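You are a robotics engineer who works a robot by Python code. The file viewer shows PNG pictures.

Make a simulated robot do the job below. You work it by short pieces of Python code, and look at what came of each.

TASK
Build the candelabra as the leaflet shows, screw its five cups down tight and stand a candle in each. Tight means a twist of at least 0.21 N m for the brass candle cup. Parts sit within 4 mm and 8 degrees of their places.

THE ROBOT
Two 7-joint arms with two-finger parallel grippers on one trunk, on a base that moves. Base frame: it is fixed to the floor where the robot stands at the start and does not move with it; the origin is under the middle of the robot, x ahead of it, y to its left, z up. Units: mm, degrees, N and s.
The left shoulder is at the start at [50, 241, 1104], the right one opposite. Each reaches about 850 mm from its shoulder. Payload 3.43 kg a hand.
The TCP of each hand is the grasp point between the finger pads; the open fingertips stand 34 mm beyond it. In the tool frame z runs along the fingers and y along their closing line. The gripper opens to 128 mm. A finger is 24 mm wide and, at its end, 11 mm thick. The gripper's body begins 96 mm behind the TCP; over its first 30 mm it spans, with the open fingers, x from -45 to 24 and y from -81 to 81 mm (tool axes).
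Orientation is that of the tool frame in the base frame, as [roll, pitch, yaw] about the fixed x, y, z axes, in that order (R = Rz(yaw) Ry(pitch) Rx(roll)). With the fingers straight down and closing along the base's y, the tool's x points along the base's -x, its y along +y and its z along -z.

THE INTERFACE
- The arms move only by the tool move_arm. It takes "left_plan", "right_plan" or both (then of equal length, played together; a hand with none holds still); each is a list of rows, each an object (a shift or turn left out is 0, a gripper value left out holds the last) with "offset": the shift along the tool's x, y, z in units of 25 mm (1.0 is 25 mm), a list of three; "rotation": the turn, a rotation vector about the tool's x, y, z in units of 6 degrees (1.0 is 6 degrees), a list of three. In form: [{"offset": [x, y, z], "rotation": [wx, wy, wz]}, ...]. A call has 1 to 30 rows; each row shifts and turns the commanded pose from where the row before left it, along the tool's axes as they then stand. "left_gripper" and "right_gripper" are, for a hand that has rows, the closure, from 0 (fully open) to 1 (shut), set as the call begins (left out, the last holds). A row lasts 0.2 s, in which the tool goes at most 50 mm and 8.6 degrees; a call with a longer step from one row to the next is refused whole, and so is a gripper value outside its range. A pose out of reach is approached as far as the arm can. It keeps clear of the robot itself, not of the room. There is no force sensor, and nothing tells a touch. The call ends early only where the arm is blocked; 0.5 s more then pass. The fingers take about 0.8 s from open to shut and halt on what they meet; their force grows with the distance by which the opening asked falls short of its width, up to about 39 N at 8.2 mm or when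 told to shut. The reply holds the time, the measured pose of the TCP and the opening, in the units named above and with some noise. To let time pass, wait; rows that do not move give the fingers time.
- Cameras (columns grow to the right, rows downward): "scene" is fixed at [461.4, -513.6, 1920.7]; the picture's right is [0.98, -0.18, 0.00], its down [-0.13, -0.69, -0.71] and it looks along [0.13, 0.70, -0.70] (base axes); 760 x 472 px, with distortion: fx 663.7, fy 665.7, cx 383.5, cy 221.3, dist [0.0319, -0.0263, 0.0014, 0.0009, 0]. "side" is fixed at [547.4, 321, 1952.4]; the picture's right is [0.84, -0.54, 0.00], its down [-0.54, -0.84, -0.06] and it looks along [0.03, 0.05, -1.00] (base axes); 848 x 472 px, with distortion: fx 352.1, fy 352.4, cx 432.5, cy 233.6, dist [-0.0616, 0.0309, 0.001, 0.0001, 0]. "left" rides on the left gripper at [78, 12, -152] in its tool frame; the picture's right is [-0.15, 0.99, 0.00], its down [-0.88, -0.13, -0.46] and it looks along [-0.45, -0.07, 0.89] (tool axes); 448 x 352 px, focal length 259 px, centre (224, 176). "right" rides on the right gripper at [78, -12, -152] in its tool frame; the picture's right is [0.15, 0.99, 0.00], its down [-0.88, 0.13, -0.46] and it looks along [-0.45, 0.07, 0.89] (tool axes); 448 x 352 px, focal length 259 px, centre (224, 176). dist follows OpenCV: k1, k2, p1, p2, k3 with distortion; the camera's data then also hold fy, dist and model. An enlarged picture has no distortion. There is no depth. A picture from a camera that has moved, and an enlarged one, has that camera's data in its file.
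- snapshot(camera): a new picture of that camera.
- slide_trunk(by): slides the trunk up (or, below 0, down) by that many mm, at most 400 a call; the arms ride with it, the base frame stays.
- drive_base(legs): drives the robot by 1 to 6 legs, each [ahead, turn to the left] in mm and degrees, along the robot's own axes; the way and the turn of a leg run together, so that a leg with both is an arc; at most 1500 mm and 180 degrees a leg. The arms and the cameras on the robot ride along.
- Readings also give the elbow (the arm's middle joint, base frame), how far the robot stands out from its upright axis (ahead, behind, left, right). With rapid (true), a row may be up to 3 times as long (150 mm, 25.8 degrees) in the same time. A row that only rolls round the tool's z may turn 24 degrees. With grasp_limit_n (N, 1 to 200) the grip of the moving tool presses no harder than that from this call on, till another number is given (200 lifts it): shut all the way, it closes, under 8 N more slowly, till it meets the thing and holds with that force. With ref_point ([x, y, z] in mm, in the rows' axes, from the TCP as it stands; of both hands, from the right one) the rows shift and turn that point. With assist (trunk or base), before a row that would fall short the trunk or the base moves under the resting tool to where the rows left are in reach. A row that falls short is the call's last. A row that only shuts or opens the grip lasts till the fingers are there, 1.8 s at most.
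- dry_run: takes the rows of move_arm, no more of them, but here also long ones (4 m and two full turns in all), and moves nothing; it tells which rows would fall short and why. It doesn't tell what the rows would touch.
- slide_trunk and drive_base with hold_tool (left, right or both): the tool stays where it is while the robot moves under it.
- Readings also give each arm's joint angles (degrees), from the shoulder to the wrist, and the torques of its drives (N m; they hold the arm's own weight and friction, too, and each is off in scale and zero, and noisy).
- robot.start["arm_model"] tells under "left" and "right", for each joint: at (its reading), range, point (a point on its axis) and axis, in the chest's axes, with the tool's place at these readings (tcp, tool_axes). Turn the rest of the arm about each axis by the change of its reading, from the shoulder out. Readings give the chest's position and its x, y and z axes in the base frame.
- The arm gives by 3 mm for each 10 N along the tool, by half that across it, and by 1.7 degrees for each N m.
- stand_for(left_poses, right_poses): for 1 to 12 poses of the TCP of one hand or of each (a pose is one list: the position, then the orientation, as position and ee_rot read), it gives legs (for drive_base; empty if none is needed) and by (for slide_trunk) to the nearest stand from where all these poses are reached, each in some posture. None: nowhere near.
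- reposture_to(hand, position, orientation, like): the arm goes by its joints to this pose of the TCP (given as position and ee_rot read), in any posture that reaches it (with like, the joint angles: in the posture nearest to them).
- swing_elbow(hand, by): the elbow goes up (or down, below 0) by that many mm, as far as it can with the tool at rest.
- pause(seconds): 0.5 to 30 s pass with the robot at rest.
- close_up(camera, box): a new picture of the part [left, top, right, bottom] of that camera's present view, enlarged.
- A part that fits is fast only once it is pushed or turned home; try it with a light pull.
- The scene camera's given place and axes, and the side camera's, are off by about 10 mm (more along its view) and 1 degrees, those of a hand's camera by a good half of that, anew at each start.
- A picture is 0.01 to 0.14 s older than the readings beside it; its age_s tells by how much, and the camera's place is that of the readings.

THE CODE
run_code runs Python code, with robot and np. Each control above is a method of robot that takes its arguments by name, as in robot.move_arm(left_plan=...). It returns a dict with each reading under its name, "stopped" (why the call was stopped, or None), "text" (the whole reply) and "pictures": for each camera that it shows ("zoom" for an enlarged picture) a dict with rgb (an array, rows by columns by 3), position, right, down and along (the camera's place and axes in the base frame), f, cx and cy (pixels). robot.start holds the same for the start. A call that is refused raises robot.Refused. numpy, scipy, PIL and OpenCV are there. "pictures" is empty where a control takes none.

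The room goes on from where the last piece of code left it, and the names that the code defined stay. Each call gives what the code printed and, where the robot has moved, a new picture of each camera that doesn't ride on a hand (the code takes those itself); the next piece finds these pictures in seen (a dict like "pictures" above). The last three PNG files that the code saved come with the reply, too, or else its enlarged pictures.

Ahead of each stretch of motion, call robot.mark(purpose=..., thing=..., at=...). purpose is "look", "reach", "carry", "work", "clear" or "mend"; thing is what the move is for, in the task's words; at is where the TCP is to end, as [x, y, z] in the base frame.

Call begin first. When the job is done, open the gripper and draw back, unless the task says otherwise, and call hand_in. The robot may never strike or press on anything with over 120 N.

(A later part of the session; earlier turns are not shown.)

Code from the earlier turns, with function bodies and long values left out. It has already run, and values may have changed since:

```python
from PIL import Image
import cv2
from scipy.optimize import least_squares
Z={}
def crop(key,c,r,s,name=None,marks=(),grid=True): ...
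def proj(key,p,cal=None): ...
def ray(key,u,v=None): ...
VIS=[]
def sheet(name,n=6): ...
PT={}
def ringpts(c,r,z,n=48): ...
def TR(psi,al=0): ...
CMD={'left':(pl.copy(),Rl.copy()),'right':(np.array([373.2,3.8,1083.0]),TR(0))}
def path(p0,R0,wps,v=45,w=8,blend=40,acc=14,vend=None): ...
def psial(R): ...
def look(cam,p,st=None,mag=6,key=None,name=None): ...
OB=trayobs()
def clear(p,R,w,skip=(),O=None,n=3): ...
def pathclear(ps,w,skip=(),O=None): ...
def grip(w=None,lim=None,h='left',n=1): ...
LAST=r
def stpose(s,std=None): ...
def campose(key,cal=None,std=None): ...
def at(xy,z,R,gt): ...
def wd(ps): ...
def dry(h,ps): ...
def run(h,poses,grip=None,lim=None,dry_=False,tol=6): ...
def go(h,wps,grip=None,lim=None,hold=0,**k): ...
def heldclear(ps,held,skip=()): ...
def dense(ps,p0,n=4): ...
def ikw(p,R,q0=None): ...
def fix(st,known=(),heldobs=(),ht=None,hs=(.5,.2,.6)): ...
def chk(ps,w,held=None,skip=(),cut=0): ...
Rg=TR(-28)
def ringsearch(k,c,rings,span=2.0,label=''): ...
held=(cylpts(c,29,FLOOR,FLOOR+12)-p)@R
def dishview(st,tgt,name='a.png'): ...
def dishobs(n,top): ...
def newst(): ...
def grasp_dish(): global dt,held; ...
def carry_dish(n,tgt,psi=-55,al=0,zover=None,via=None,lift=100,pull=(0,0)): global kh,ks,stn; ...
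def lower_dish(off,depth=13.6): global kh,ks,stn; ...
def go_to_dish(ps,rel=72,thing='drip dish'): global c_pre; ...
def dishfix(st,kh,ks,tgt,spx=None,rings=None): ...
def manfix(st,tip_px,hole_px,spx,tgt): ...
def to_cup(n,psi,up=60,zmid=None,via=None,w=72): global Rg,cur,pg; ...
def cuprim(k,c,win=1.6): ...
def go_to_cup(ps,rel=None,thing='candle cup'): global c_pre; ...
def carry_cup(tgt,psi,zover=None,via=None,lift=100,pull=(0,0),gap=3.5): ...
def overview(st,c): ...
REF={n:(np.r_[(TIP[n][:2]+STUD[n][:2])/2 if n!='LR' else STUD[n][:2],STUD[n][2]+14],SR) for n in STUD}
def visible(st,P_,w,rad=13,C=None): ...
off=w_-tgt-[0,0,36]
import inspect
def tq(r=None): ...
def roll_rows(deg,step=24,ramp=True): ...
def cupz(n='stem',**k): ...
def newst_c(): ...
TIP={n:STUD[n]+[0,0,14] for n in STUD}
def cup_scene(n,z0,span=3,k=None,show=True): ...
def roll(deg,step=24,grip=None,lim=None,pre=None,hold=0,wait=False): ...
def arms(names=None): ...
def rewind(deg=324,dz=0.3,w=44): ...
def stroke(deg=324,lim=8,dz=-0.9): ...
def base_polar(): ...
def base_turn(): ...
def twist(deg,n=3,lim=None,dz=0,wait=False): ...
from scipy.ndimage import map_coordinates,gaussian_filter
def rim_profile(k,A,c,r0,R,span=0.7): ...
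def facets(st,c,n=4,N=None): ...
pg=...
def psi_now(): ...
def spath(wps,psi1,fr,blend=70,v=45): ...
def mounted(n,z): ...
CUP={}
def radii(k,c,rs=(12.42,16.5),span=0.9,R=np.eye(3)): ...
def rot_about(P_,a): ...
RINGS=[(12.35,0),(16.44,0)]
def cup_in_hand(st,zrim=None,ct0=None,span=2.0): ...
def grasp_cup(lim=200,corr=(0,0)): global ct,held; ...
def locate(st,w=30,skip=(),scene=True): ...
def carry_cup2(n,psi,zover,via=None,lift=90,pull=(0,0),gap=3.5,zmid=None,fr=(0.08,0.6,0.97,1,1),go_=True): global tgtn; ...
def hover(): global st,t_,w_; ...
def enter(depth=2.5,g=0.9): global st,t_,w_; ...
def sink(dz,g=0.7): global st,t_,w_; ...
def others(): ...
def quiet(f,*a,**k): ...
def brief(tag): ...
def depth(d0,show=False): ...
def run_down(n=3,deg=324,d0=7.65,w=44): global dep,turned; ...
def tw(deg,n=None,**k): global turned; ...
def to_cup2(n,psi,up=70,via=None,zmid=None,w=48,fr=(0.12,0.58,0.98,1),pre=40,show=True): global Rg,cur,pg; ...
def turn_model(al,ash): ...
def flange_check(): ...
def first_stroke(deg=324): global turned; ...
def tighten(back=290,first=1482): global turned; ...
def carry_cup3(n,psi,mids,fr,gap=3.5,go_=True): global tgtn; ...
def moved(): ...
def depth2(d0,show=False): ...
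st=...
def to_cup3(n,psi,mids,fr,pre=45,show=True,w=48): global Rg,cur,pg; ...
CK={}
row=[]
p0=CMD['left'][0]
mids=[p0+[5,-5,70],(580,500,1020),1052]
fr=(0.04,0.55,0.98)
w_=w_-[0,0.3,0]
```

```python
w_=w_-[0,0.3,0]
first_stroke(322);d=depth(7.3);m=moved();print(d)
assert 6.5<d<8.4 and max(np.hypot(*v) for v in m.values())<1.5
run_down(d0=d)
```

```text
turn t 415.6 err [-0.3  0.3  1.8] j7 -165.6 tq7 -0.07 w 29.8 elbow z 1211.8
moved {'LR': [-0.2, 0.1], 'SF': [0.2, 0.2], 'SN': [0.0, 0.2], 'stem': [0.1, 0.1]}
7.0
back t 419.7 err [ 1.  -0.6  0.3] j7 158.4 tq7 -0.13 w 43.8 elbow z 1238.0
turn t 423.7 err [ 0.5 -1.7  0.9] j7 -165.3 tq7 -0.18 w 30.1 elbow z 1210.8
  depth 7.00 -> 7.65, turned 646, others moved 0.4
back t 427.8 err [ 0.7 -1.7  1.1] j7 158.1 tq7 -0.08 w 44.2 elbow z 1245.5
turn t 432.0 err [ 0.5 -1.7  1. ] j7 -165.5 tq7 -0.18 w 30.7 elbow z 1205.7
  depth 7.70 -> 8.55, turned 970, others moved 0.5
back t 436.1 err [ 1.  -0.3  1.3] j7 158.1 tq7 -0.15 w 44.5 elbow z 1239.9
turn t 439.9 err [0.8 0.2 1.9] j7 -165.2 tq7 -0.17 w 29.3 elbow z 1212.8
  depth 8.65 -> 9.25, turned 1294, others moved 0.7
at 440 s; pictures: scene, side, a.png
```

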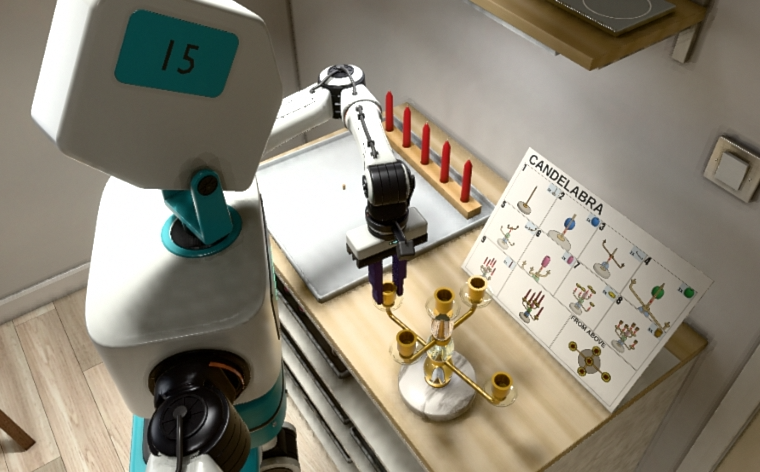

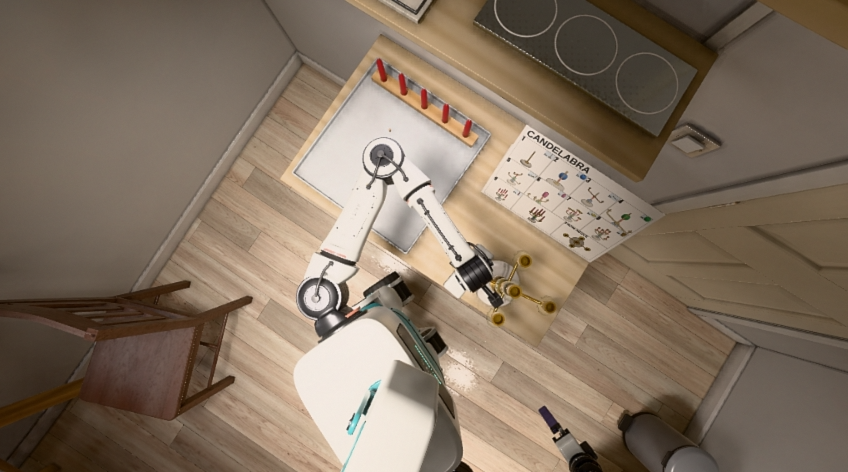

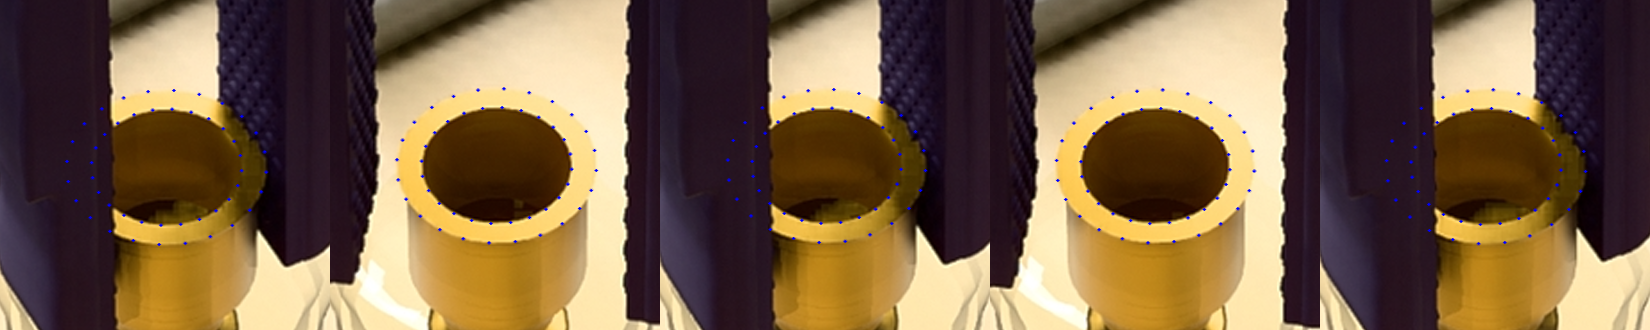

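```python
tighten()
```

```text
back t 443.7 err [ 1.  -0.4  1.6] j7 124.5 tq7 -0.14 w 43.6 elbow z 1230.9
depth 9.349999999999909
turn t 447.5 err [0.2 0.9 1. ] j7 -63.2 tq7 -0.34 w 29.8 elbow z 1212.8
turned 1482 twist 0.22
12.42 [(32, 0.008, 4.85)]
16.5 [(32, 0.01, 4.85)]
turned 1543.904761904762 t 449.5 j7 -125.1 twist 0.37 lag 0.59 others {'LR': [-1.0, -0.7], 'SF': [0.5, -0.5], 'SN': [-0.2, 0.8], 'stem': [0.1, 0.1]}
12.42 [(32, 0.021, -3.94)]
16.5 [(32, 0.012, -5.06)]
base turned -0.25 deg (corr 0.97)
at 449 s; pictures: scene, side, a.png
```

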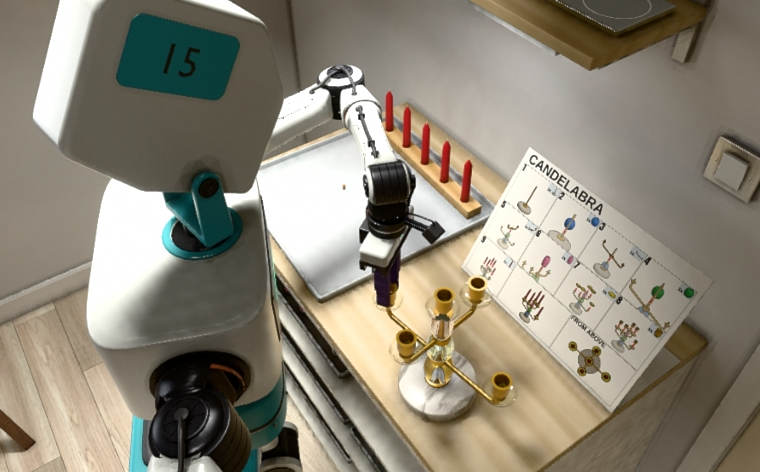

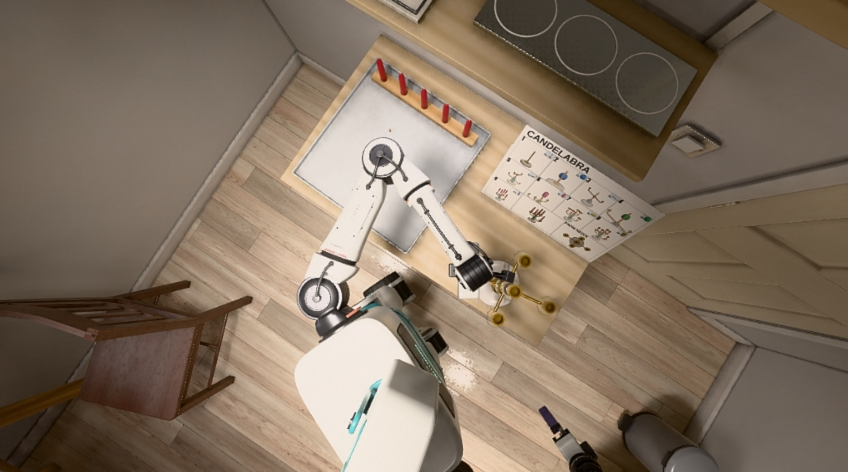

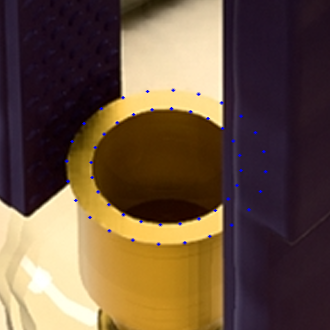

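```python
mounted('LL',TIP['LL'][2]+36-10.4);turn_model(-0.45,-0.4)
def crad(s): return 10.75-s*(1.25/99)
def redness(k):
    if 'red' not in Z[k]:
        a=gaussian_filter(Z[k]['rgb'].astype(np.float32),(0.7,0.7,0));Z[k]['red']=(a[...,0]-a[...,1])/(a[...,0]+a[...,1]+12)
    return Z[k]['red']
def midline(k,foot,ax,ss,span=4.5,tol=0.8,thr=0.42):
    """middle points of the candle's outline in picture k, near the axis foot+s*ax"""
    Rm=redness(k);C=campose(k)[0];out=[];H,W=Rm.shape;mk=[]
    for s in ss:
        P_=foot+s*ax;n=np.cross(P_-C,ax);n/=np.linalg.norm(n);r=crad(s);t=np.arange(-r-span,r+span,.04)
        uv=np.array(proj(k,P_+t[:,None]*n))
        if uv[:,0].min()<1 or uv[:,1].min()<1 or uv[:,0].max()>W-2 or uv[:,1].max()>H-2: continue
        v=map_coordinates(Rm,[uv[:,1],uv[:,0]],order=1);i0=len(t)//2
        if v[i0]<thr: continue
        lo=np.where(v[:i0]<thr)[0];hi=np.where(v[i0:]<thr)[0]
        if not len(lo) or not len(hi): continue
        e=[]
        for i,sg in ((lo[-1],1),(i0+hi[0],-1)):
            a,b=max(i-20,0),min(i+21,len(t));g=np.gradient(v[a:b])*sg;w=np.clip(g-0.4*g.max(),0,None);e.append((w*t[a:b]).sum()/max(w.sum(),1e-9))
        if abs((e[1]-e[0])/2-r)<tol: out.append((s,np.array(proj(k,P_+n*(e[0]+e[1])/2)),(e[1]-e[0])/2-r));mk+=[proj(k,P_+n*x) for x in e]
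    Z[k]['mk']=mk;return out
def fit_axis(obs,foot,ax,sf=2.0,sa=1.5,verbose=True):
    """obs: list of (key, midline, sigma). Returns foot (same height) and axis"""
    def f(x,lab=None):
        F_=foot+[x[0],x[1],0];A=ax+[np.radians(x[2]),np.radians(x[3]),0];A=A/np.linalg.norm(A);r=[x[:2]/sf,x[2:]/sa]
        for k,ml,sg in obs:
            e=[]
            for s,uv,_ in ml:
                o,d=ray(k,*uv);n=np.cross(d,A);n/=np.linalg.norm(n);e.append((F_-o)@n)
            if e: r.append(np.array(e)/sg/np.sqrt(max(1,len(e)/3)))
            if lab is not None: lab.append((k,len(e),round(float(np.mean(e)),2),round(float(np.std(e)),2),round(float(np.mean([m[2] for m in ml])),2)) if e else (k,0))
        return np.concatenate(r)
    x=least_squares(f,np.zeros(4),loss='soft_l1').x;lab=[];f(x,lab);A=ax+[np.radians(x[2]),np.radians(x[3]),0];A/=np.linalg.norm(A)
    if verbose: print('  fit',lab,'lean',np.degrees(A[:2]).round(2))
    return foot+[x[0],x[1],0],A
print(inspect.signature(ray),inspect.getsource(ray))
UP=np.array([0,0,1.]);CF={}
for n in CK:
    foot=np.r_[PT[n][:2],827.];obs=[(k,midline(k,foot,UP,np.arange(36,118,4.)),sg) for k,sg in zip(CK[n],(.2,.3))]
    F_,A=fit_axis(obs,foot,UP,sa=0.3);CF[n]=F_;print(n,F_,F_+88*A,PT[n])
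```

```text
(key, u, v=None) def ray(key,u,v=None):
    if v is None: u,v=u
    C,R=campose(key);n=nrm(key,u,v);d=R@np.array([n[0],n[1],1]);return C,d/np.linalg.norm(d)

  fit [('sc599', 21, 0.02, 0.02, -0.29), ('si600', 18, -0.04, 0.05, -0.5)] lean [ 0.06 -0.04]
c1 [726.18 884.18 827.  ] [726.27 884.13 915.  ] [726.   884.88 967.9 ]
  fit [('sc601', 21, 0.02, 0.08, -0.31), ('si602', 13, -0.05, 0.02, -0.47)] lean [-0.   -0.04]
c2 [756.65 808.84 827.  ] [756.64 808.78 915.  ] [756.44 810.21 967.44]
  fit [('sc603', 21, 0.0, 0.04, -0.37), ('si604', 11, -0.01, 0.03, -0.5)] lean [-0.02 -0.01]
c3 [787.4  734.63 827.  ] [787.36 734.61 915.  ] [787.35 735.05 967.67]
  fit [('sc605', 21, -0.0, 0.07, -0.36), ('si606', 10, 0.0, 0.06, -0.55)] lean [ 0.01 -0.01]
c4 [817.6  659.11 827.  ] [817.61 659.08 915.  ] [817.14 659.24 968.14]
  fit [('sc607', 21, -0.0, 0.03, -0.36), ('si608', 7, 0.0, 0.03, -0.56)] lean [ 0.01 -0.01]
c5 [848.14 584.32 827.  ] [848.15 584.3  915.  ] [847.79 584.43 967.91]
at 449 s; pictures: none, as the robot has not moved
```

```python
def candlepts(foot):
    return np.vstack([ringpts(foot,crad(s) if s<=124 else max(1.5,9.2-(s-123)*.38),foot[2]+s,12) for s in np.arange(0,149,4.)])
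for n in CF: OB[n]=candlepts(CF[n])
def apath(W,blend=70,v=45,w=8.3):
    """W: (p,psi,al[,vmax])"""
    return path(*CMD['left'],[(np.array(x[0],float),TR(x[1],x[2]))+tuple(x[3:]) for x in W],blend=blend,v=v,w=w)
def show(ps): print([(p.round(0).tolist(),*psial(R)[:2].round(0).tolist(),wd([(p,R)])[0]) for p,R in ps])
GZ=915.
def to_candle(n,psi,al,mids,back=85,w=44,skip=()):
    global Rg,pg,cur
    cur=n;Rg=TR(psi,al);pg=np.r_[CF[n][:2],GZ];z=Rg[:,2];print(clear(pg,Rg,w,[n]),ikw(pg,Rg),wd([(pg,Rg)]))
    ps=apath(list(mids)+[(pg-back*z,psi,al),(pg-30*z,psi,al,20)]);chk(ps,w,skip=['stem']+list(skip));print('later',pathclear(dense(ps[3:],ps[2]),w,['stem',n]));return ps
p0=CMD['left'][0];a=psi_now();print(a)
f=lambda t:a+t*(10-a)
ps=to_candle('c5',10,22,[(p0+[0,0,55],f(.1),0),((690,410,1050),f(.52),10)]);show(ps)
```

```text
-213.89231444623445
[(31.6, 'c4', 'fing'), (32.6, 'rack', 'fing'), (50.9, 'rim', 'fing')] (array([ 60.,  58., -60.,  79.,  65., -71.,  26.]), np.float64(0.0)) (497, 497)
33 rows (316, 483) [(4.8, 'cuponLL', 'fing'), (5.7, 'dishLL', 'fing'), (12.4, 'c5', 'fing'), (17.1, 'long', 'fing')]  every row is in reach
later [(11.9, 'cuponLL', 'fing'), (31.7, 'c4', 'fing'), (38.2, 'dishLL', 'fing'), (39.4, 'long', 'fing')]
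[([600.0, 241.0, 1006.0], 148.0, -0.0, 316), ([600.0, 241.0, 1016.0], 152.0, -0.0, 317), ([600.0, 241.0, 1032.0], 158.0, -0.0, 319), ([602.0, 244.0, 1047.0], 166.0, -0.0, 322), ([607.0, 253.0, 1055.0], 174.0, 0.0, 326), ([614.0, 266.0, 1056.0], -178.0, 1.0, 330), ([621.0, 281.0, 1055.0], -170.0, 2.0, 335), ([629.0, 295.0, 1055.0], -162.0, 3.0, 340), ([637.0, 310.0, 1054.0], -153.0, 4.0, 345), ([644.0, 324.0, 1054.0], -145.0, 5.0, 352), ([652.0, 338.0, 1053.0], -137.0, 6.0, 358), ([660.0, 353.0, 1052.0], -129.0, 7.0, 365), ([667.0, 367.0, 1052.0], -121.0, 8.0, 373), ([675.0, 382.0, 1051.0], -113.0, 9.0, 381), ([683.0, 396.0, 1050.0], -105.0, 9.0, 389), ([692.0, 409.0, 1047.0], -97.0, 10.0, 397), ([700.0, 423.0, 1045.0], -89.0, 11.0, 400), ([709.0, 436.0, 1041.0], -81.0, 11.0, 403), ([719.0, 448.0, 1037.0], -73.0, 12.0, 406), ([728.0, 461.0, 1033.0], -65.0, 13.0, 410), ([738.0, 474.0, 1029.0], -57.0, 14.0, 413), ([747.0, 486.0, 1025.0], -49.0, 15.0, 417), ([757.0, 499.0, 1020.0], -41.0, 16.0, 420), ([766.0, 512.0, 1016.0], -33.0, 17.0, 425), ([776.0, 524.0, 1012.0], -25.0, 18.0, 429), ([785.0, 537.0, 1008.0], -17.0, 19.0, 435), ([795.0, 550.0, 1004.0], -9.0, 20.0, 441), ([804.0, 562.0, 999.0], -0.0, 21.0, 449), ([812.0, 572.0, 994.0], 6.0, 22.0, 455), ([819.0, 577.0, 985.0], 10.0, 22.0, 461), ([827.0, 581.0, 968.0], 10.0, 22.0, 471), ([834.0, 582.0, 951.0], 10.0, 22.0, 479), ([837.0, 582.0, 943.0], 10.0, 22.0, 483)]
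at 449 s; pictures: scene, side
```

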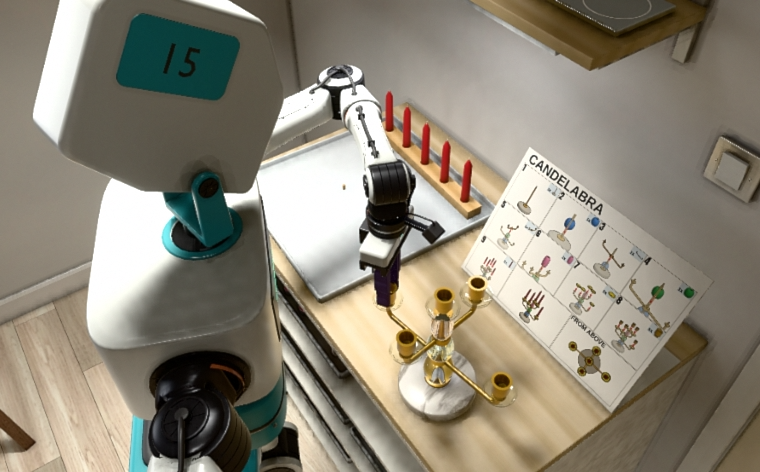

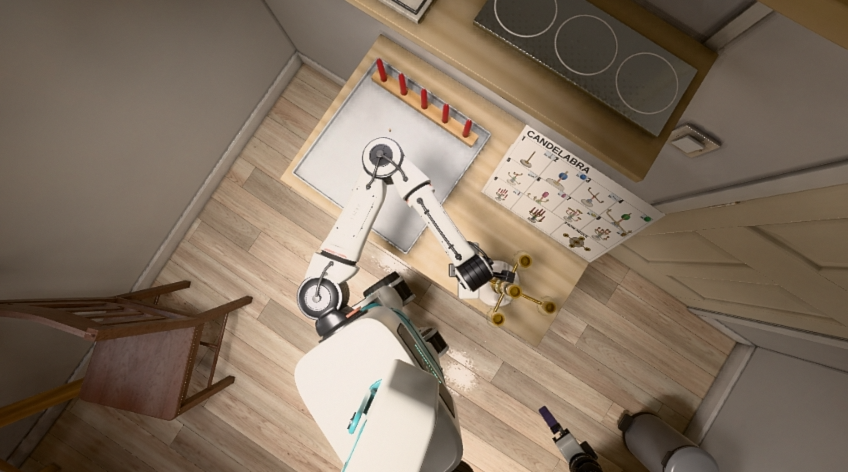

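```python
f=lambda t:a+t*(-8-a)
def apath(W,blend=70,v=45,w=8.45):
    return path(*CMD['left'],[(np.array(x[0],float),TR(x[1],x[2]))+tuple(x[3:]) for x in W],blend=blend,v=v,w=w)
ps=to_candle('c5',-8,22,[(p0+[0,0,58],f(.11),0),((690,410,1050),f(.54),10)],back=80,w=48)
assert len(ps)<=30
def see_candle(st,foot,ax,ss=np.arange(30,120,3.),cams=('left','scene'),sa=0.3,sf=2.0,name='a.png',zmid=70):
    obs=[];ims=[]
    for cam in cams:
        k=look(cam,foot+zmid*ax,st,mag=2.2 if cam=='left' else 6);obs.append((k,midline(k,foot,ax,ss),{'left':.1,'scene':.2,'side':.3}[cam]))
        H,W=Z[k]['rgb'].shape[:2];c0=np.array([W//2,H//2]);r=(W//2,H//2) if cam=='left' else (170,H//2)
        im=crop(k,c0,r,704/H,marks=Z[k]['mk']);ims.append(cv2.resize(im,(im.shape[1],704)))
    Image.fromarray(np.hstack(ims)).save(name);return obs
def lateral(st,obs0,foot,ax,s0=88):
    """offset of the candle from the plane between the pads, by the hand camera alone"""
    F_,A=fit_axis([obs0],foot,ax,sa=0.5,sf=1.0);p,R=stpose(st);return R.T@(F_+s0*A-p)
def go_to_candle(ps,rel=None,thing='candle cup',w=None):
    global st,obs,e_pre
    if rel:
        robot.mark(purpose='clear',thing=thing,at=(CMD['left'][0]+[0,0,58]).tolist());grip(rel)
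    robot.mark(purpose='reach',thing='candle',at=pg.tolist());run('left',ps)
    st=newst();obs=see_candle(st,CF[cur],UP);e_pre=lateral(st,obs[0],CF[cur],UP);print('candle in tool',e_pre)
go_to_candle(ps,rel=48)
REF['LL']=(CUP['LL'].copy(),RINGS);tgtn=None;moved();base_turn()
```

```text
[(23.0, 'c4', 'fing'), (29.1, 'rack', 'fing'), (51.8, 'rim', 'fing')] (array([ 58.,  59., -56.,  75.,  72., -70.,   2.]), np.float64(0.0)) (509, 509)
30 rows (316, 496) [(5.8, 'dishLL', 'fing'), (6.8, 'cuponLL', 'fing'), (9.4, 'c5', 'fing'), (19.1, 'long', 'fing')]  every row is in reach
later [(14.7, 'cuponLL', 'fing'), (23.0, 'c4', 'fing'), (40.4, 'dishLL', 'fing'), (42.2, 'long', 'fing')]
t 450.2 stop None p [ 600.4  240.7 1003.5] psi/al [146.1   0.2   0.2] err [ 0.01 -0.58  1.46] [-0.05  0.28 -0.01] w 48.1
  q [88.4, 35.8, -83.3, 125.4, 92.5, -95.4, -125.6] tq [11.66, -0.95, 5.44, -0.13, -0.02, -0.13, -0.17] elbow [574.8, 537.7, 1210.9] chest [268.1, 126.5, 1214.9]
t 456.6 stop None p [838.6 584.6 943.8] psi/al [-8.1 21.9 -0. ] err [ 1.59 -1.28  0.98] [ 0.01  0.1  -0.1 ] w 48.1
  q [79.1, 64.9, -84.9, 78.9, 84.4, -62.7, 5.2] tq [11.83, 1.68, 6.26, 0.61, -0.13, 0.43, -0.05] elbow [455.4, 645.0, 1192.8] chest [269.0, 126.3, 1219.0]
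M100 rebase [ 0.03 -0.16 -0.   -0.    0.   -0.02] st-cmd [ 0.68 -0.81  0.18]
  fit [('le653', 29, -0.0, 0.05, -0.39)] lean [-0.02 -0.06]
candle in tool [ 0.8   0.81 29.85]
moved {'LL': [0.2, 0.2], 'LR': [-0.2, -0.1], 'SF': [0.2, -0.1], 'SN': [0.2, 0.4], 'stem': [0.2, 0.1]}
base turned -0.25 deg (corr 0.99)
at 457 s; pictures: scene, side, a.png
```

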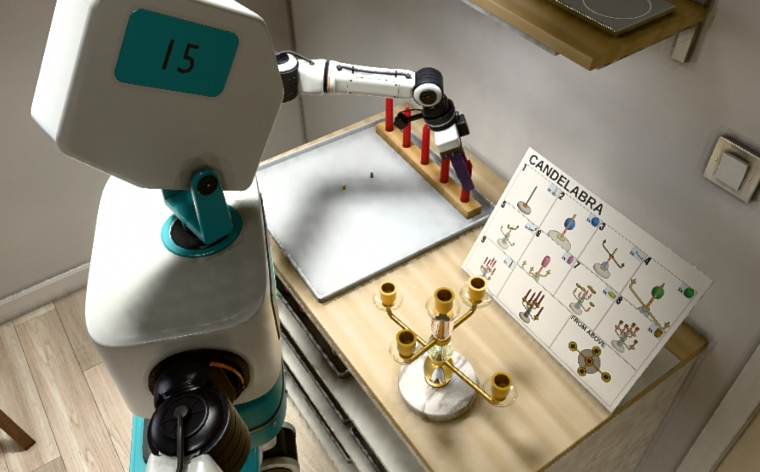

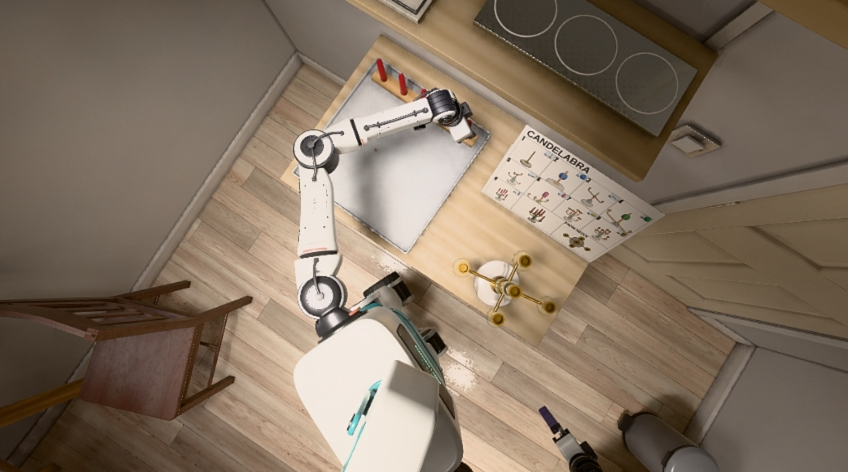

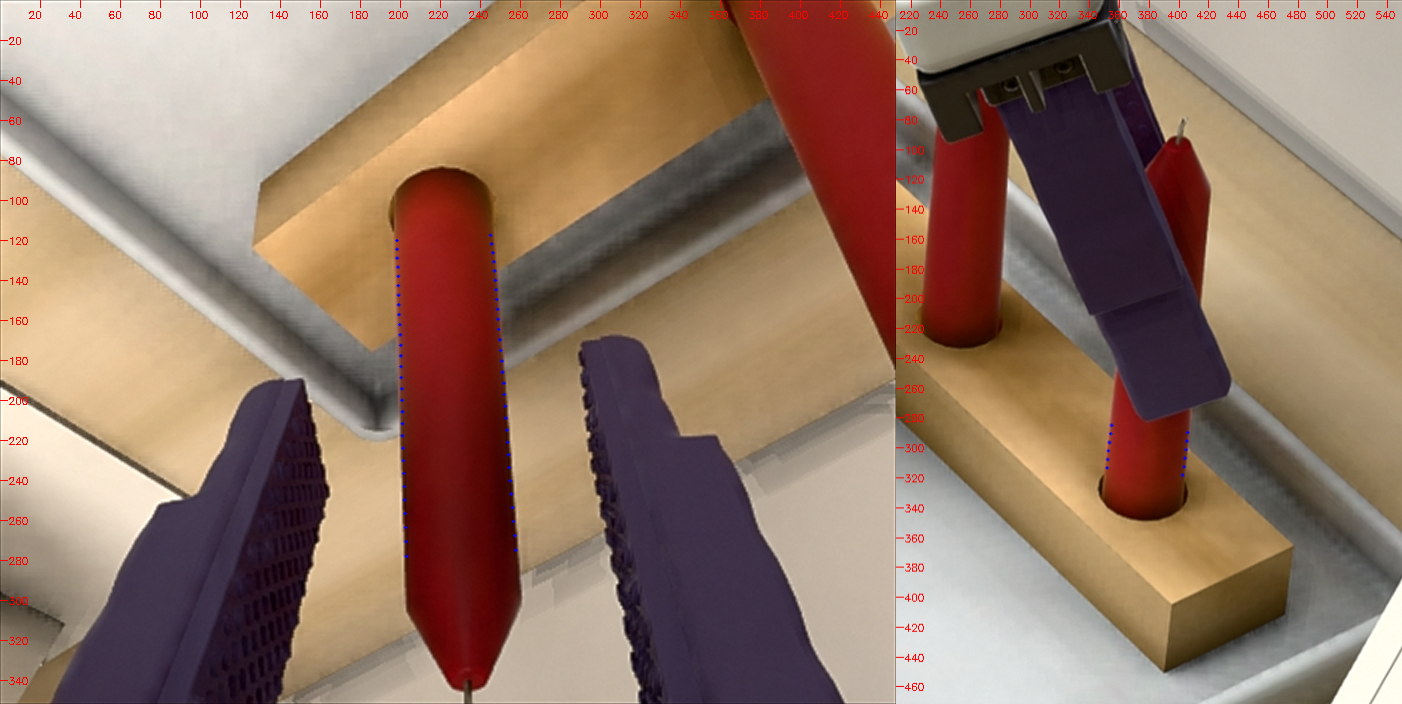

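```python
def grasp_candle(lim=12):
    global cf,ca,held,st,obs
    p0,R0=CMD['left'];q=p0+R0@[0.7*e_pre[0],0.85*e_pre[1],e_pre[2]]
    go('left',[(q,R0,14)])
    st=quiet(newst);obs=see_candle(st,CF[cur],UP,cams=('left',));e=lateral(st,obs[0],CF[cur],UP);print('before closing',e)
    if abs(e[1])>0.8:
        p0,R0=CMD['left'];go('left',[(p0+R0@[0,0.8*e[1],0],R0)])
    grip(lim=lim)
    st=quiet(newst);p,R=stpose(st);obs=see_candle(st,CF[cur],UP);F_,A=fit_axis(obs,CF[cur],UP,sa=0.7,sf=1.0)
    cf=R.T@(F_-p);ca=R.T@A;print('foot in tool',cf,'axis',ca,'at grip',cf+88*ca,'w',LAST['left_width'])
    held=(OB.pop(cur)-p)@R
grasp_candle()
```

```text
t 457.7 stop None p [847.4 585.  915.1] psi/al [-8.1 21.9 -0. ] err [-0.29  0.09  0.17] [ 0.02  0.1  -0.08] w 48.1
  q [76.2, 62.1, -85.1, 74.7, 84.2, -59.5, 3.9] tq [12.2, 1.84, 6.41, 0.8, -0.11, 0.43, -0.06] elbow [465.4, 634.9, 1181.7] chest [269.0, 126.3, 1219.0]
  fit [('le661', 30, 0.0, 0.08, -0.31)] lean [-0.01 -0.03]
before closing [-0.27 -0.35  0.74]
t 460.4 stop None p [847.5 585.  914.8] psi/al [-8.  21.9 -0. ] err [-0.16  0.15 -0.18] [0.02 0.1  0.03] w 19.3
  q [76.2, 62.1, -85.1, 74.7, 84.2, -59.5, 3.9] tq [12.76, 1.56, 6.03, 0.4, -0.02, 0.33, -0.08] elbow [465.4, 634.9, 1181.7] chest [269.0, 126.3, 1219.0]
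  fit [('le662', 17, -0.08, 0.44, -0.15), ('sc663', 2, -0.0, 0.04, -0.44)] lean [-0.11 -0.3 ]
foot in tool [32.52  0.18 82.2 ] axis [-0.37 -0.01 -0.93] at grip [-0.21 -0.3   0.52] w 19.3
at 460 s; pictures: scene, side, a.png
```

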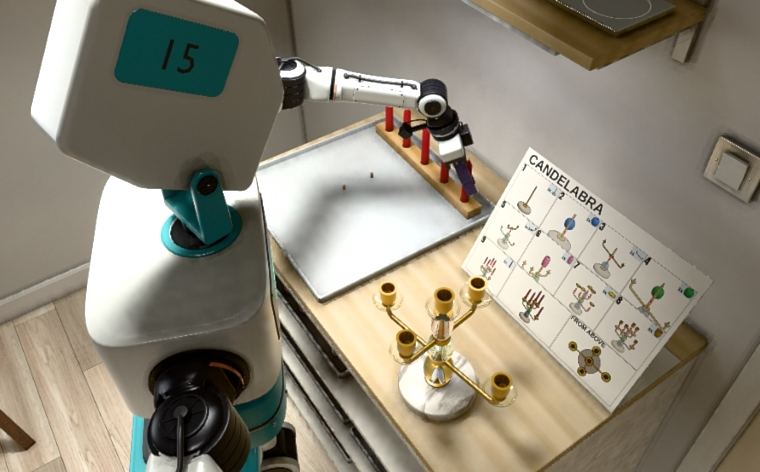

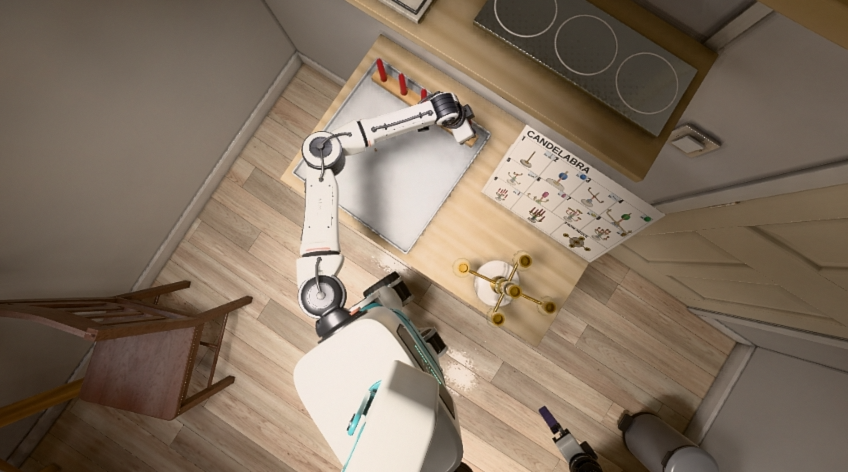

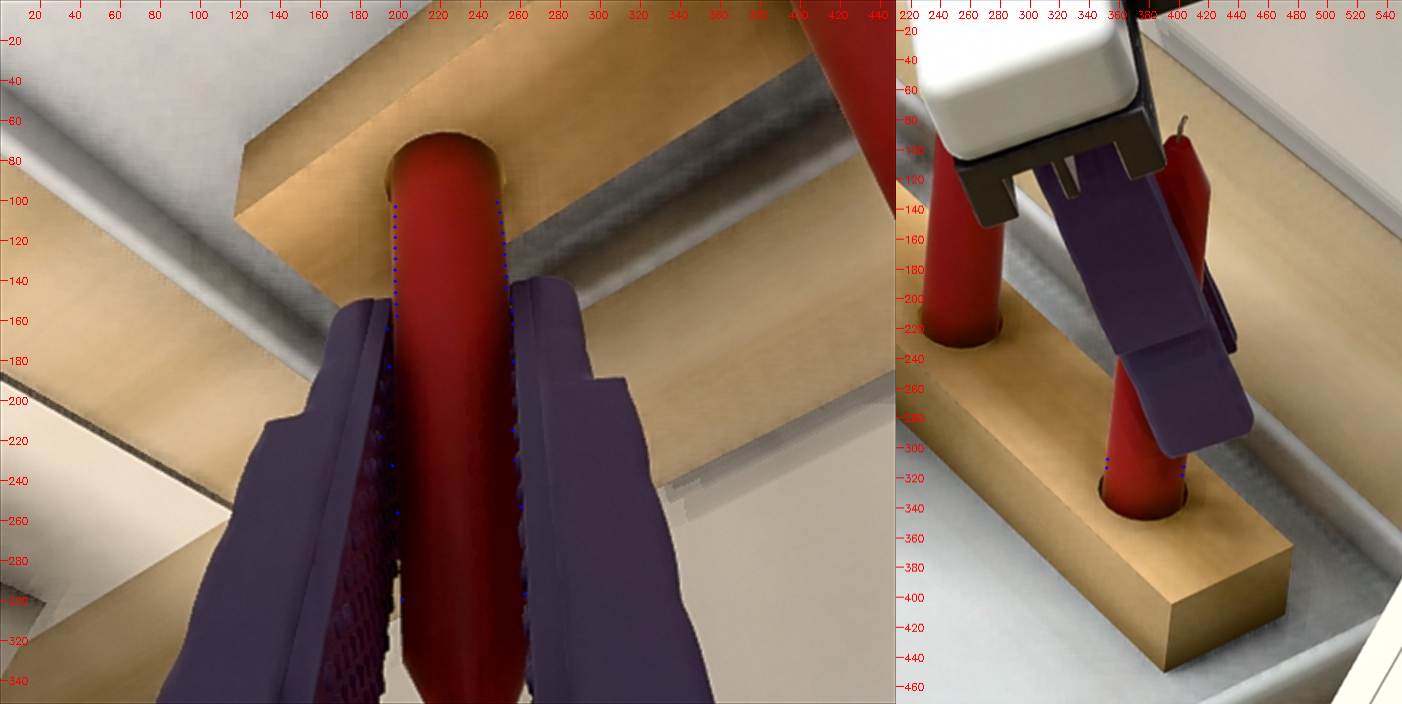

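```python
cf=np.array([32.7,0,82.2]);ca=Rg.T@UP
def carry_candle(n,psi,al,mids,zover,gap=6,go_=True,lift=42):
    global tgtn
    tgtn=n;Rp=TR(psi,al);p0,R0=CMD['left'];ph=at(CUP[n],CUP[n][2]+gap,Rp,cf);a0=psial(R0)
    W=[(p0+[0,0,lift-14],a0[0],a0[1],14),(p0+[0,0,lift+30],a0[0],a0[1])]+list(mids)+[(np.r_[ph[:2],zover],psi,al,35),(ph+[0,0,14],psi,al),(ph,psi,al,9)]
    ps=apath(W,blend=60);ps+=[ps[-1]];d=dense(ps,CMD['left']);hc=heldclear(d[16:-12],held);pc=pathclear(d,20)
    print(len(ps),'rows',wd(ps),pc,hc,dry('left',ps),ikw(ph,Rp))
    if not go_: show(ps);return
    assert pc[0][0]>8 and hc[0][0]>6 and len(ps)<=30
    robot.mark(purpose='carry',thing='candle',at=(ph-[0,0,gap+20]).tolist());run('left',ps)
mids=[((765,330,1150),-15,22),((752,150,1175),-21,22)]
carry_candle('LR',-25,22,mids,1160,go_=False)
```

```text
24 rows (396, 507) [(26.8, 'c4', 'body'), (32.8, 'rack', 'fing'), (57.2, 'leaflet', 'fing'), (58.4, 'cuponLR', 'fing')] [(22.5, 'cuponLR'), (28.8, 'cuponSF'), (46.0, 'dishC'), (47.9, 'long')] every row is in reach (array([102.,   0., -88.,  86.,  83., -82.,  61.]), np.float64(0.0))
[([848.0, 585.0, 924.0], -8.0, 22.0, 507), ([848.0, 585.0, 937.0], -8.0, 22.0, 505), ([848.0, 585.0, 954.0], -8.0, 22.0, 504), ([847.0, 582.0, 982.0], -8.0, 22.0, 499), ([837.0, 552.0, 1008.0], -9.0, 22.0, 479), ([825.0, 516.0, 1031.0], -10.0, 22.0, 456), ([814.0, 480.0, 1054.0], -11.0, 22.0, 436), ([802.0, 445.0, 1077.0], -12.0, 22.0, 420), ([791.0, 409.0, 1100.0], -13.0, 22.0, 407), ([779.0, 373.0, 1123.0], -14.0, 22.0, 399), ([769.0, 334.0, 1142.0], -15.0, 22.0, 396), ([763.0, 293.0, 1154.0], -16.0, 22.0, 399), ([759.0, 249.0, 1161.0], -18.0, 22.0, 406), ([756.0, 206.0, 1167.0], -19.0, 22.0, 418), ([753.0, 163.0, 1171.0], -21.0, 22.0, 432), ([750.0, 128.0, 1171.0], -22.0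, 22.0, 445), ([747.0, 94.0, 1168.0], -23.0, 22.0, 458), ([744.0, 60.0, 1164.0], -24.0, 22.0, 473), ([742.0, 29.0, 1151.0], -25.0, 22.0, 485), ([741.0, 23.0, 1121.0], -25.0, 22.0, 479), ([741.0, 23.0, 1102.0], -25.0, 22.0, 475), ([741.0, 23.0, 1093.0], -25.0, 22.0, 473), ([741.0, 23.0, 1086.0], -25.0, 22.0, 472), ([741.0, 23.0, 1086.0], -25.0, 22.0, 472)]
at 460 s; pictures: scene, side
```

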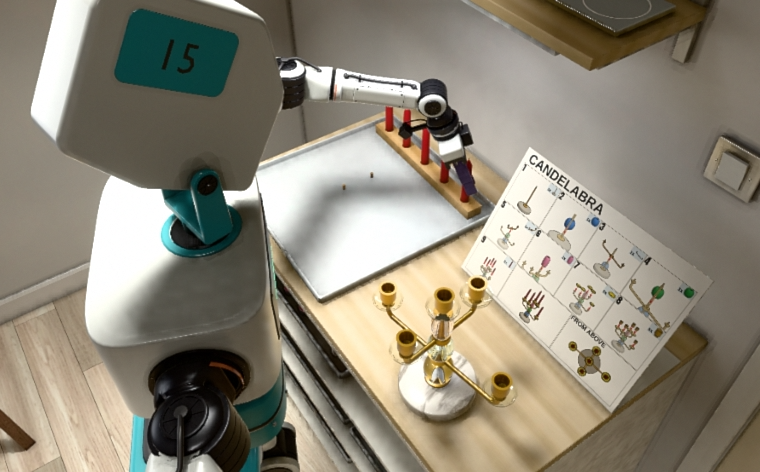

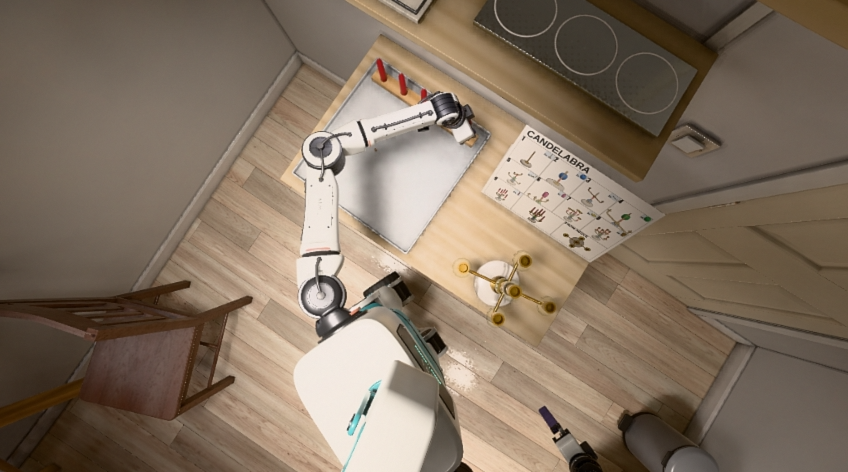

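```python
carry_candle('LR',-25,22,mids,1160)
def foot_height(k,F_,A,span=4):
    """s of the foot's lower edge, from the red outline along the near side"""
    Rm=redness(k);C=campose(k)[0];u=C-F_;u-=A*(u@A);u/=np.linalg.norm(u);n=np.cross(A,u);t=np.arange(-span,span+2,.04);es=[]
    for a in np.radians(np.arange(-40,41,10)):
        uv=np.array(proj(k,F_+10.6*(np.cos(a)*u+np.sin(a)*n)+t[:,None]*A));v=map_coordinates(Rm,[uv[:,1],uv[:,0]],order=1)
        g=gaussian_filter(np.gradient(v),3);es.append(t[g.argmax()])
    return float(np.median(es))
def hover_candle(sa=0.6,ss=np.arange(6,52,2.)):
    global st,Fw,Aw,off,gapz
    st=quiet(newst);p,R=stpose(st);F0,A0=p+R@cf,R@ca;c=CUP[tgtn];VIS.clear();kn=[]
    for n,(P_,rings) in REF.items():
        if n!=tgtn and (n in PLACED or not visible(st,P_,20,17)): continue
        k=look('left',P_,st);q=ringsearch(k,P_,rings,span=2.8,label=n);kn.append((k,proj(k,q),P_,.15 if n==tgtn else .3))
    fix(st,kn);p,R=stpose(st);F0,A0=p+R@cf,R@ca
    ks=look('scene',c+[0,0,25]);qs=ringsearch(ks,c,RINGS,span=2,label='sc');kh=look('left',F0+18*A0,st,mag=3.5);sheet('b.png',max(2,len(VIS)))
    obs=[(kh,midline(kh,F0,A0,ss),.1),(ks,midline(ks,F0,A0,np.r_[ss,np.arange(108,121,3.)]),.2)]
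    Fw,Aw=fit_axis(obs,F0,A0,sa=sa,sf=1.5);h=[foot_height(k,Fw,Aw) for k in(kh,ks)];Fw=Fw+Aw*np.mean(h)
    off=Fw[:2]-c[:2];gapz=Fw[2]-c[2];print('scene sees cup at',(qs-c)[:2],'| foot dz',np.round(h,2),'foot in tool',R.T@(Fw-p),'\noff',off,'gap %.2f'%gapz)
    ims=[]
    for k,r in((kh,(224,176)),(ks,(176,236))):
        H,W=Z[k]['rgb'].shape[:2];ims.append(crop(k,(W//2,H//2),r,704/H,marks=Z[k]['mk']+list(proj(k,ringpts(Fw,10.75,Fw[2],16)))+list(proj(k,ringpts(c,12.35,c[2],16)))))
    Image.fromarray(np.hstack([cv2.resize(i,(i.shape[1],704)) for i in ims])).save('a.png')
PLACED=[]
hover_candle()
```

```text
24 rows (396, 507) [(26.8, 'c4', 'body'), (32.8, 'rack', 'fing'), (57.2, 'leaflet', 'fing'), (58.4, 'cuponLR', 'fing')] [(22.5, 'cuponLR'), (28.8, 'cuponSF'), (46.0, 'dishC'), (47.9, 'long')] every row is in reach (array([102.,   0., -88.,  86.,  83., -82.,  61.]), np.float64(0.0))
t 465.4 stop None p [ 743.    23.9 1085.1] psi/al [-24.9  21.8   0. ] err [ 1.66  0.69 -0.58] [0.08 0.18 0.1 ] w 19.3
  q [101.1, 0.2, -86.4, 85.7, 81.9, -83.5, 60.5] tq [13.36, 1.1, 6.25, -0.54, -0.44, 0.21, -0.07] elbow [617.9, 354.3, 1279.4] chest [269.4, 126.0, 1217.0]
fix [-0.28 -0.73  0.08 -0.02  0.01  0.  ] res [[-0.02, 0.0]]
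  fit [('le666', 10, -0.0, 0.06, -0.38), ('sc665', 0)] lean [0.2  0.07]
scene sees cup at [-0.2  -0.15] | foot dz [1.68 1.04] foot in tool [32.21 -0.04 80.93] 
off [ 0.67 -0.68] gap 7.44
at 465 s; pictures: scene, side, b.png, a.png
```

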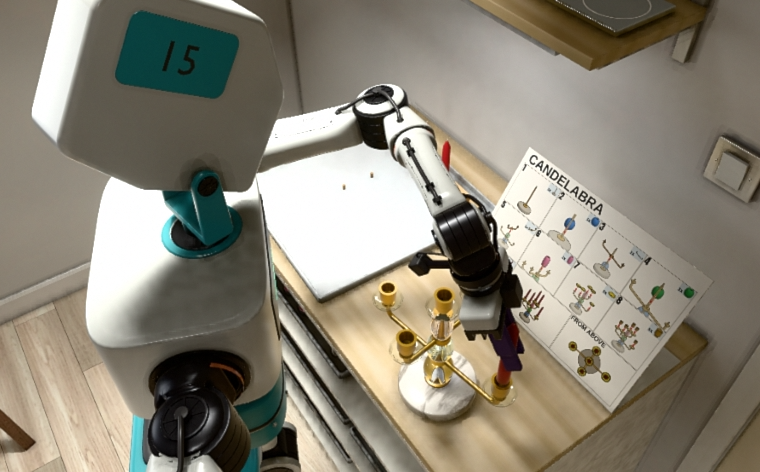

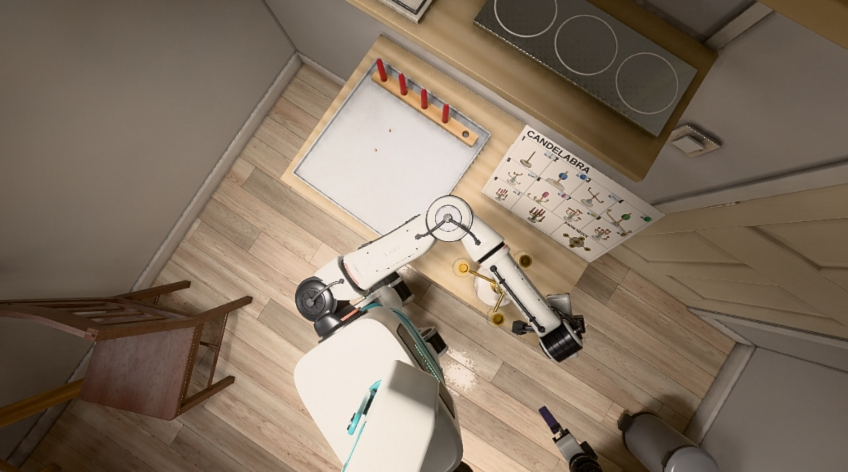

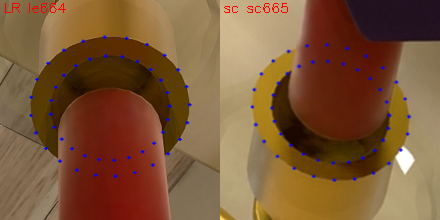

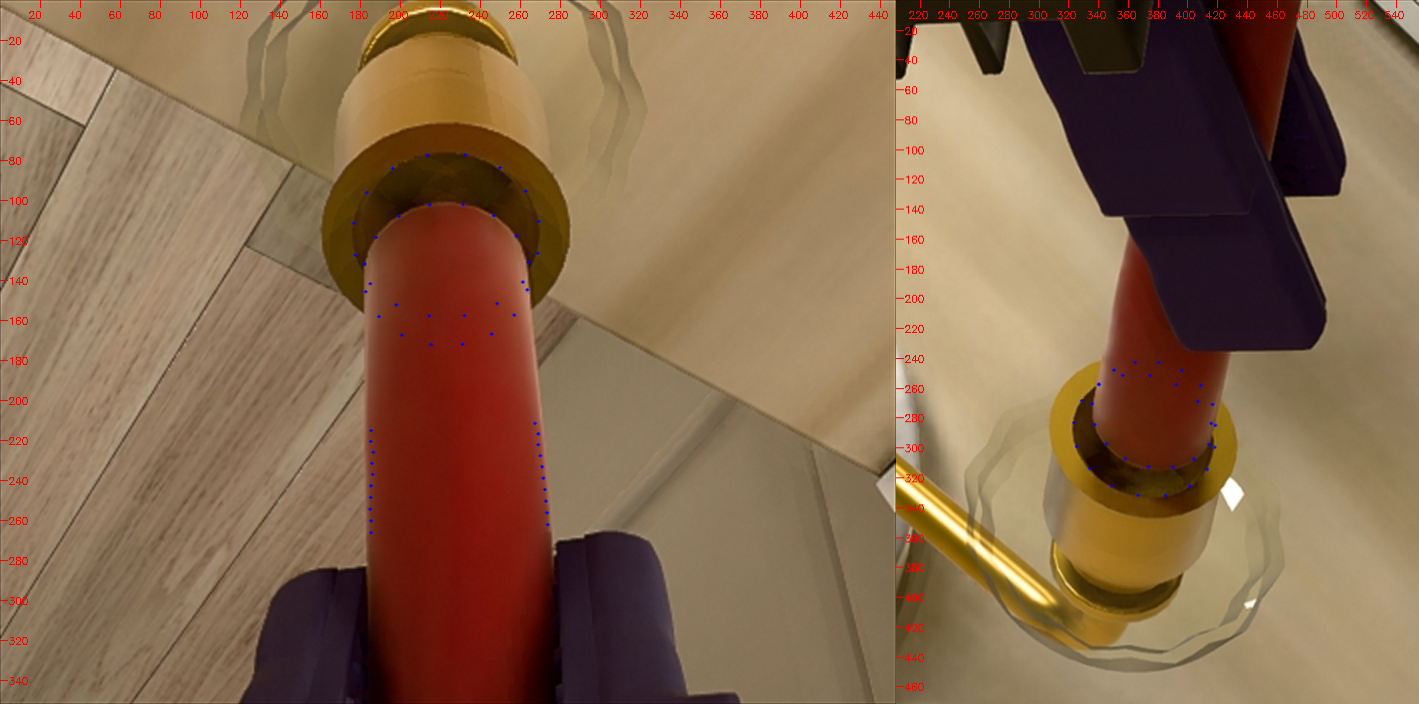

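```python
def labimg(k):
    if 'lab' not in Z[k]: Z[k]['lab']=gaussian_filter(cv2.cvtColor(Z[k]['rgb'],cv2.COLOR_RGB2LAB).astype(np.float32),(0.7,0.7,0))
    return Z[k]['lab']
def foot_outline(k,F_,A,smax=26,span=2.5):
    C=campose(k)[0];d=(F_-C)/np.linalg.norm(F_-C);u=C-F_;u-=A*(u@A);u/=np.linalg.norm(u);n=np.cross(A,u);m=np.cross(n,d);L=labimg(k)
    P_=[];N=[]
    for a in np.radians(np.arange(-80,81,8)):
        P_.append(F_+10.7*(np.cos(a)*u+np.sin(a)*n));tg=-np.sin(a)*u+np.cos(a)*n;q=np.cross(tg,d);q/=np.linalg.norm(q);N.append(q*np.sign(q@(np.cos(a)*u+np.sin(a)*n)))
    for s in np.arange(2,smax,2.):
        for sg in(1,-1): P_.append(F_+s*A+sg*crad(s)*n);N.append(sg*n)
    P_=np.array(P_);N=np.array(N);t=np.arange(-span-1.5,span+1.5,.05)
    uv=np.array(proj(k,(P_[:,None]+t[None,:,None]*N[:,None]).reshape(-1,3)))
    V=np.stack([map_coordinates(L[...,j],[uv[:,1],uv[:,0]],order=1).reshape(len(P_),len(t)) for j in range(3)],-1)
    G=np.gradient(V,axis=1);G=np.sqrt(0.25*G[...,0]**2+G[...,2]**2+G[...,1]**2)-1.0*G[...,1];G=gaussian_filter(np.clip(G,0,None),(0,2));G/=G.max(1,keepdims=True)+.02
    best=(-1,);gs=np.arange(-span,span+1e-6,.05);nn,nm=N@n,N@m;ii=np.arange(len(P_))
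    for dr in np.arange(-.4,.41,.1):
        E=gs[:,None,None]*nn+gs[None,:,None]*nm+dr;I=np.clip(np.round((E-t[0])/.05).astype(int),0,len(t)-1);sc=G[ii,I].mean(-1);i,j=np.unravel_index(sc.argmax(),sc.shape)
        if sc[i,j]>best[0]: best=(sc[i,j],gs[i],gs[j],dr)
    sc,x,y,dr=best;Z[k]['mk']=list(proj(k,P_+x*n+y*m+dr*N));print('  ',k,'score %.2f shift %.2f %.2f dr %.1f'%best);return np.array(proj(k,F_+x*n+y*m))
def hover_candle():
    global st,Fw,off,gapz
    st=quiet(newst);p,R=stpose(st);F0,A0=p+R@cf,R@ca;c=CUP[tgtn];VIS.clear();kn=[]
    for n,(P_,rings) in REF.items():
        if n!=tgtn and (n in PLACED or not visible(st,P_,20,17)): continue
        k=look('left',P_,st);q=ringsearch(k,P_,rings,span=2.8,label=n);kn.append((k,proj(k,q),P_,.15 if n==tgtn else .3))
    quiet(fix,st,kn);p,R=stpose(st);F0=p+R@cf
    ks=look('scene',c+[0,0,15]);qs=ringsearch(ks,c,RINGS,span=2,label='sc');kh=look('left',F0+10*A0,st,mag=4.5);sheet('b.png',max(2,len(VIS)))
    uh=foot_outline(kh,F0,A0);us=foot_outline(ks,F0,A0);us=us-(np.array(proj(ks,qs))-np.array(proj(ks,c)))
    Fw,t_=fix(st,kn,[(kh,uh,.12),(ks,us,.2)],cf,hs=(.8,.5,1.0))
    off=Fw[:2]-c[:2];gapz=Fw[2]-c[2];print('scene sees cup at',(qs-c)[:2],'foot in tool',t_,'\noff',off,'gap %.2f'%gapz,'axis lean',np.degrees((R@ca)[:2]))
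    ims=[]
    for k,r in((kh,(224,176)),(ks,(130,150))):
        H,W=Z[k]['rgb'].shape[:2];ims.append(crop(k,(W//2,H//2),r,352/r[1],marks=Z[k]['mk']))
    Image.fromarray(np.hstack([cv2.resize(i,(i.shape[1],704)) for i in ims])).save('a.png');return t_
cf=np.array([32.3,0,81.2])
t_=hover_candle()
```

```text
le669 score 0.94 shift 0.10 -0.05 dr -0.1
   sc668 score 0.88 shift -0.05 -0.40 dr -0.1
fix [-0.26 -0.78 -0.06 -0.02  0.01  0.  ] res [[-0.01, 0.01], [0.0, -0.0], [0.01, -0.02]]
scene sees cup at [-0.2 -0.1] foot in tool [32.34 -0.1  81.32] 
off [ 0.74 -0.81] gap 6.90 axis lean [ 0.12 -0.06]
at 465 s; pictures: b.png, a.png
```

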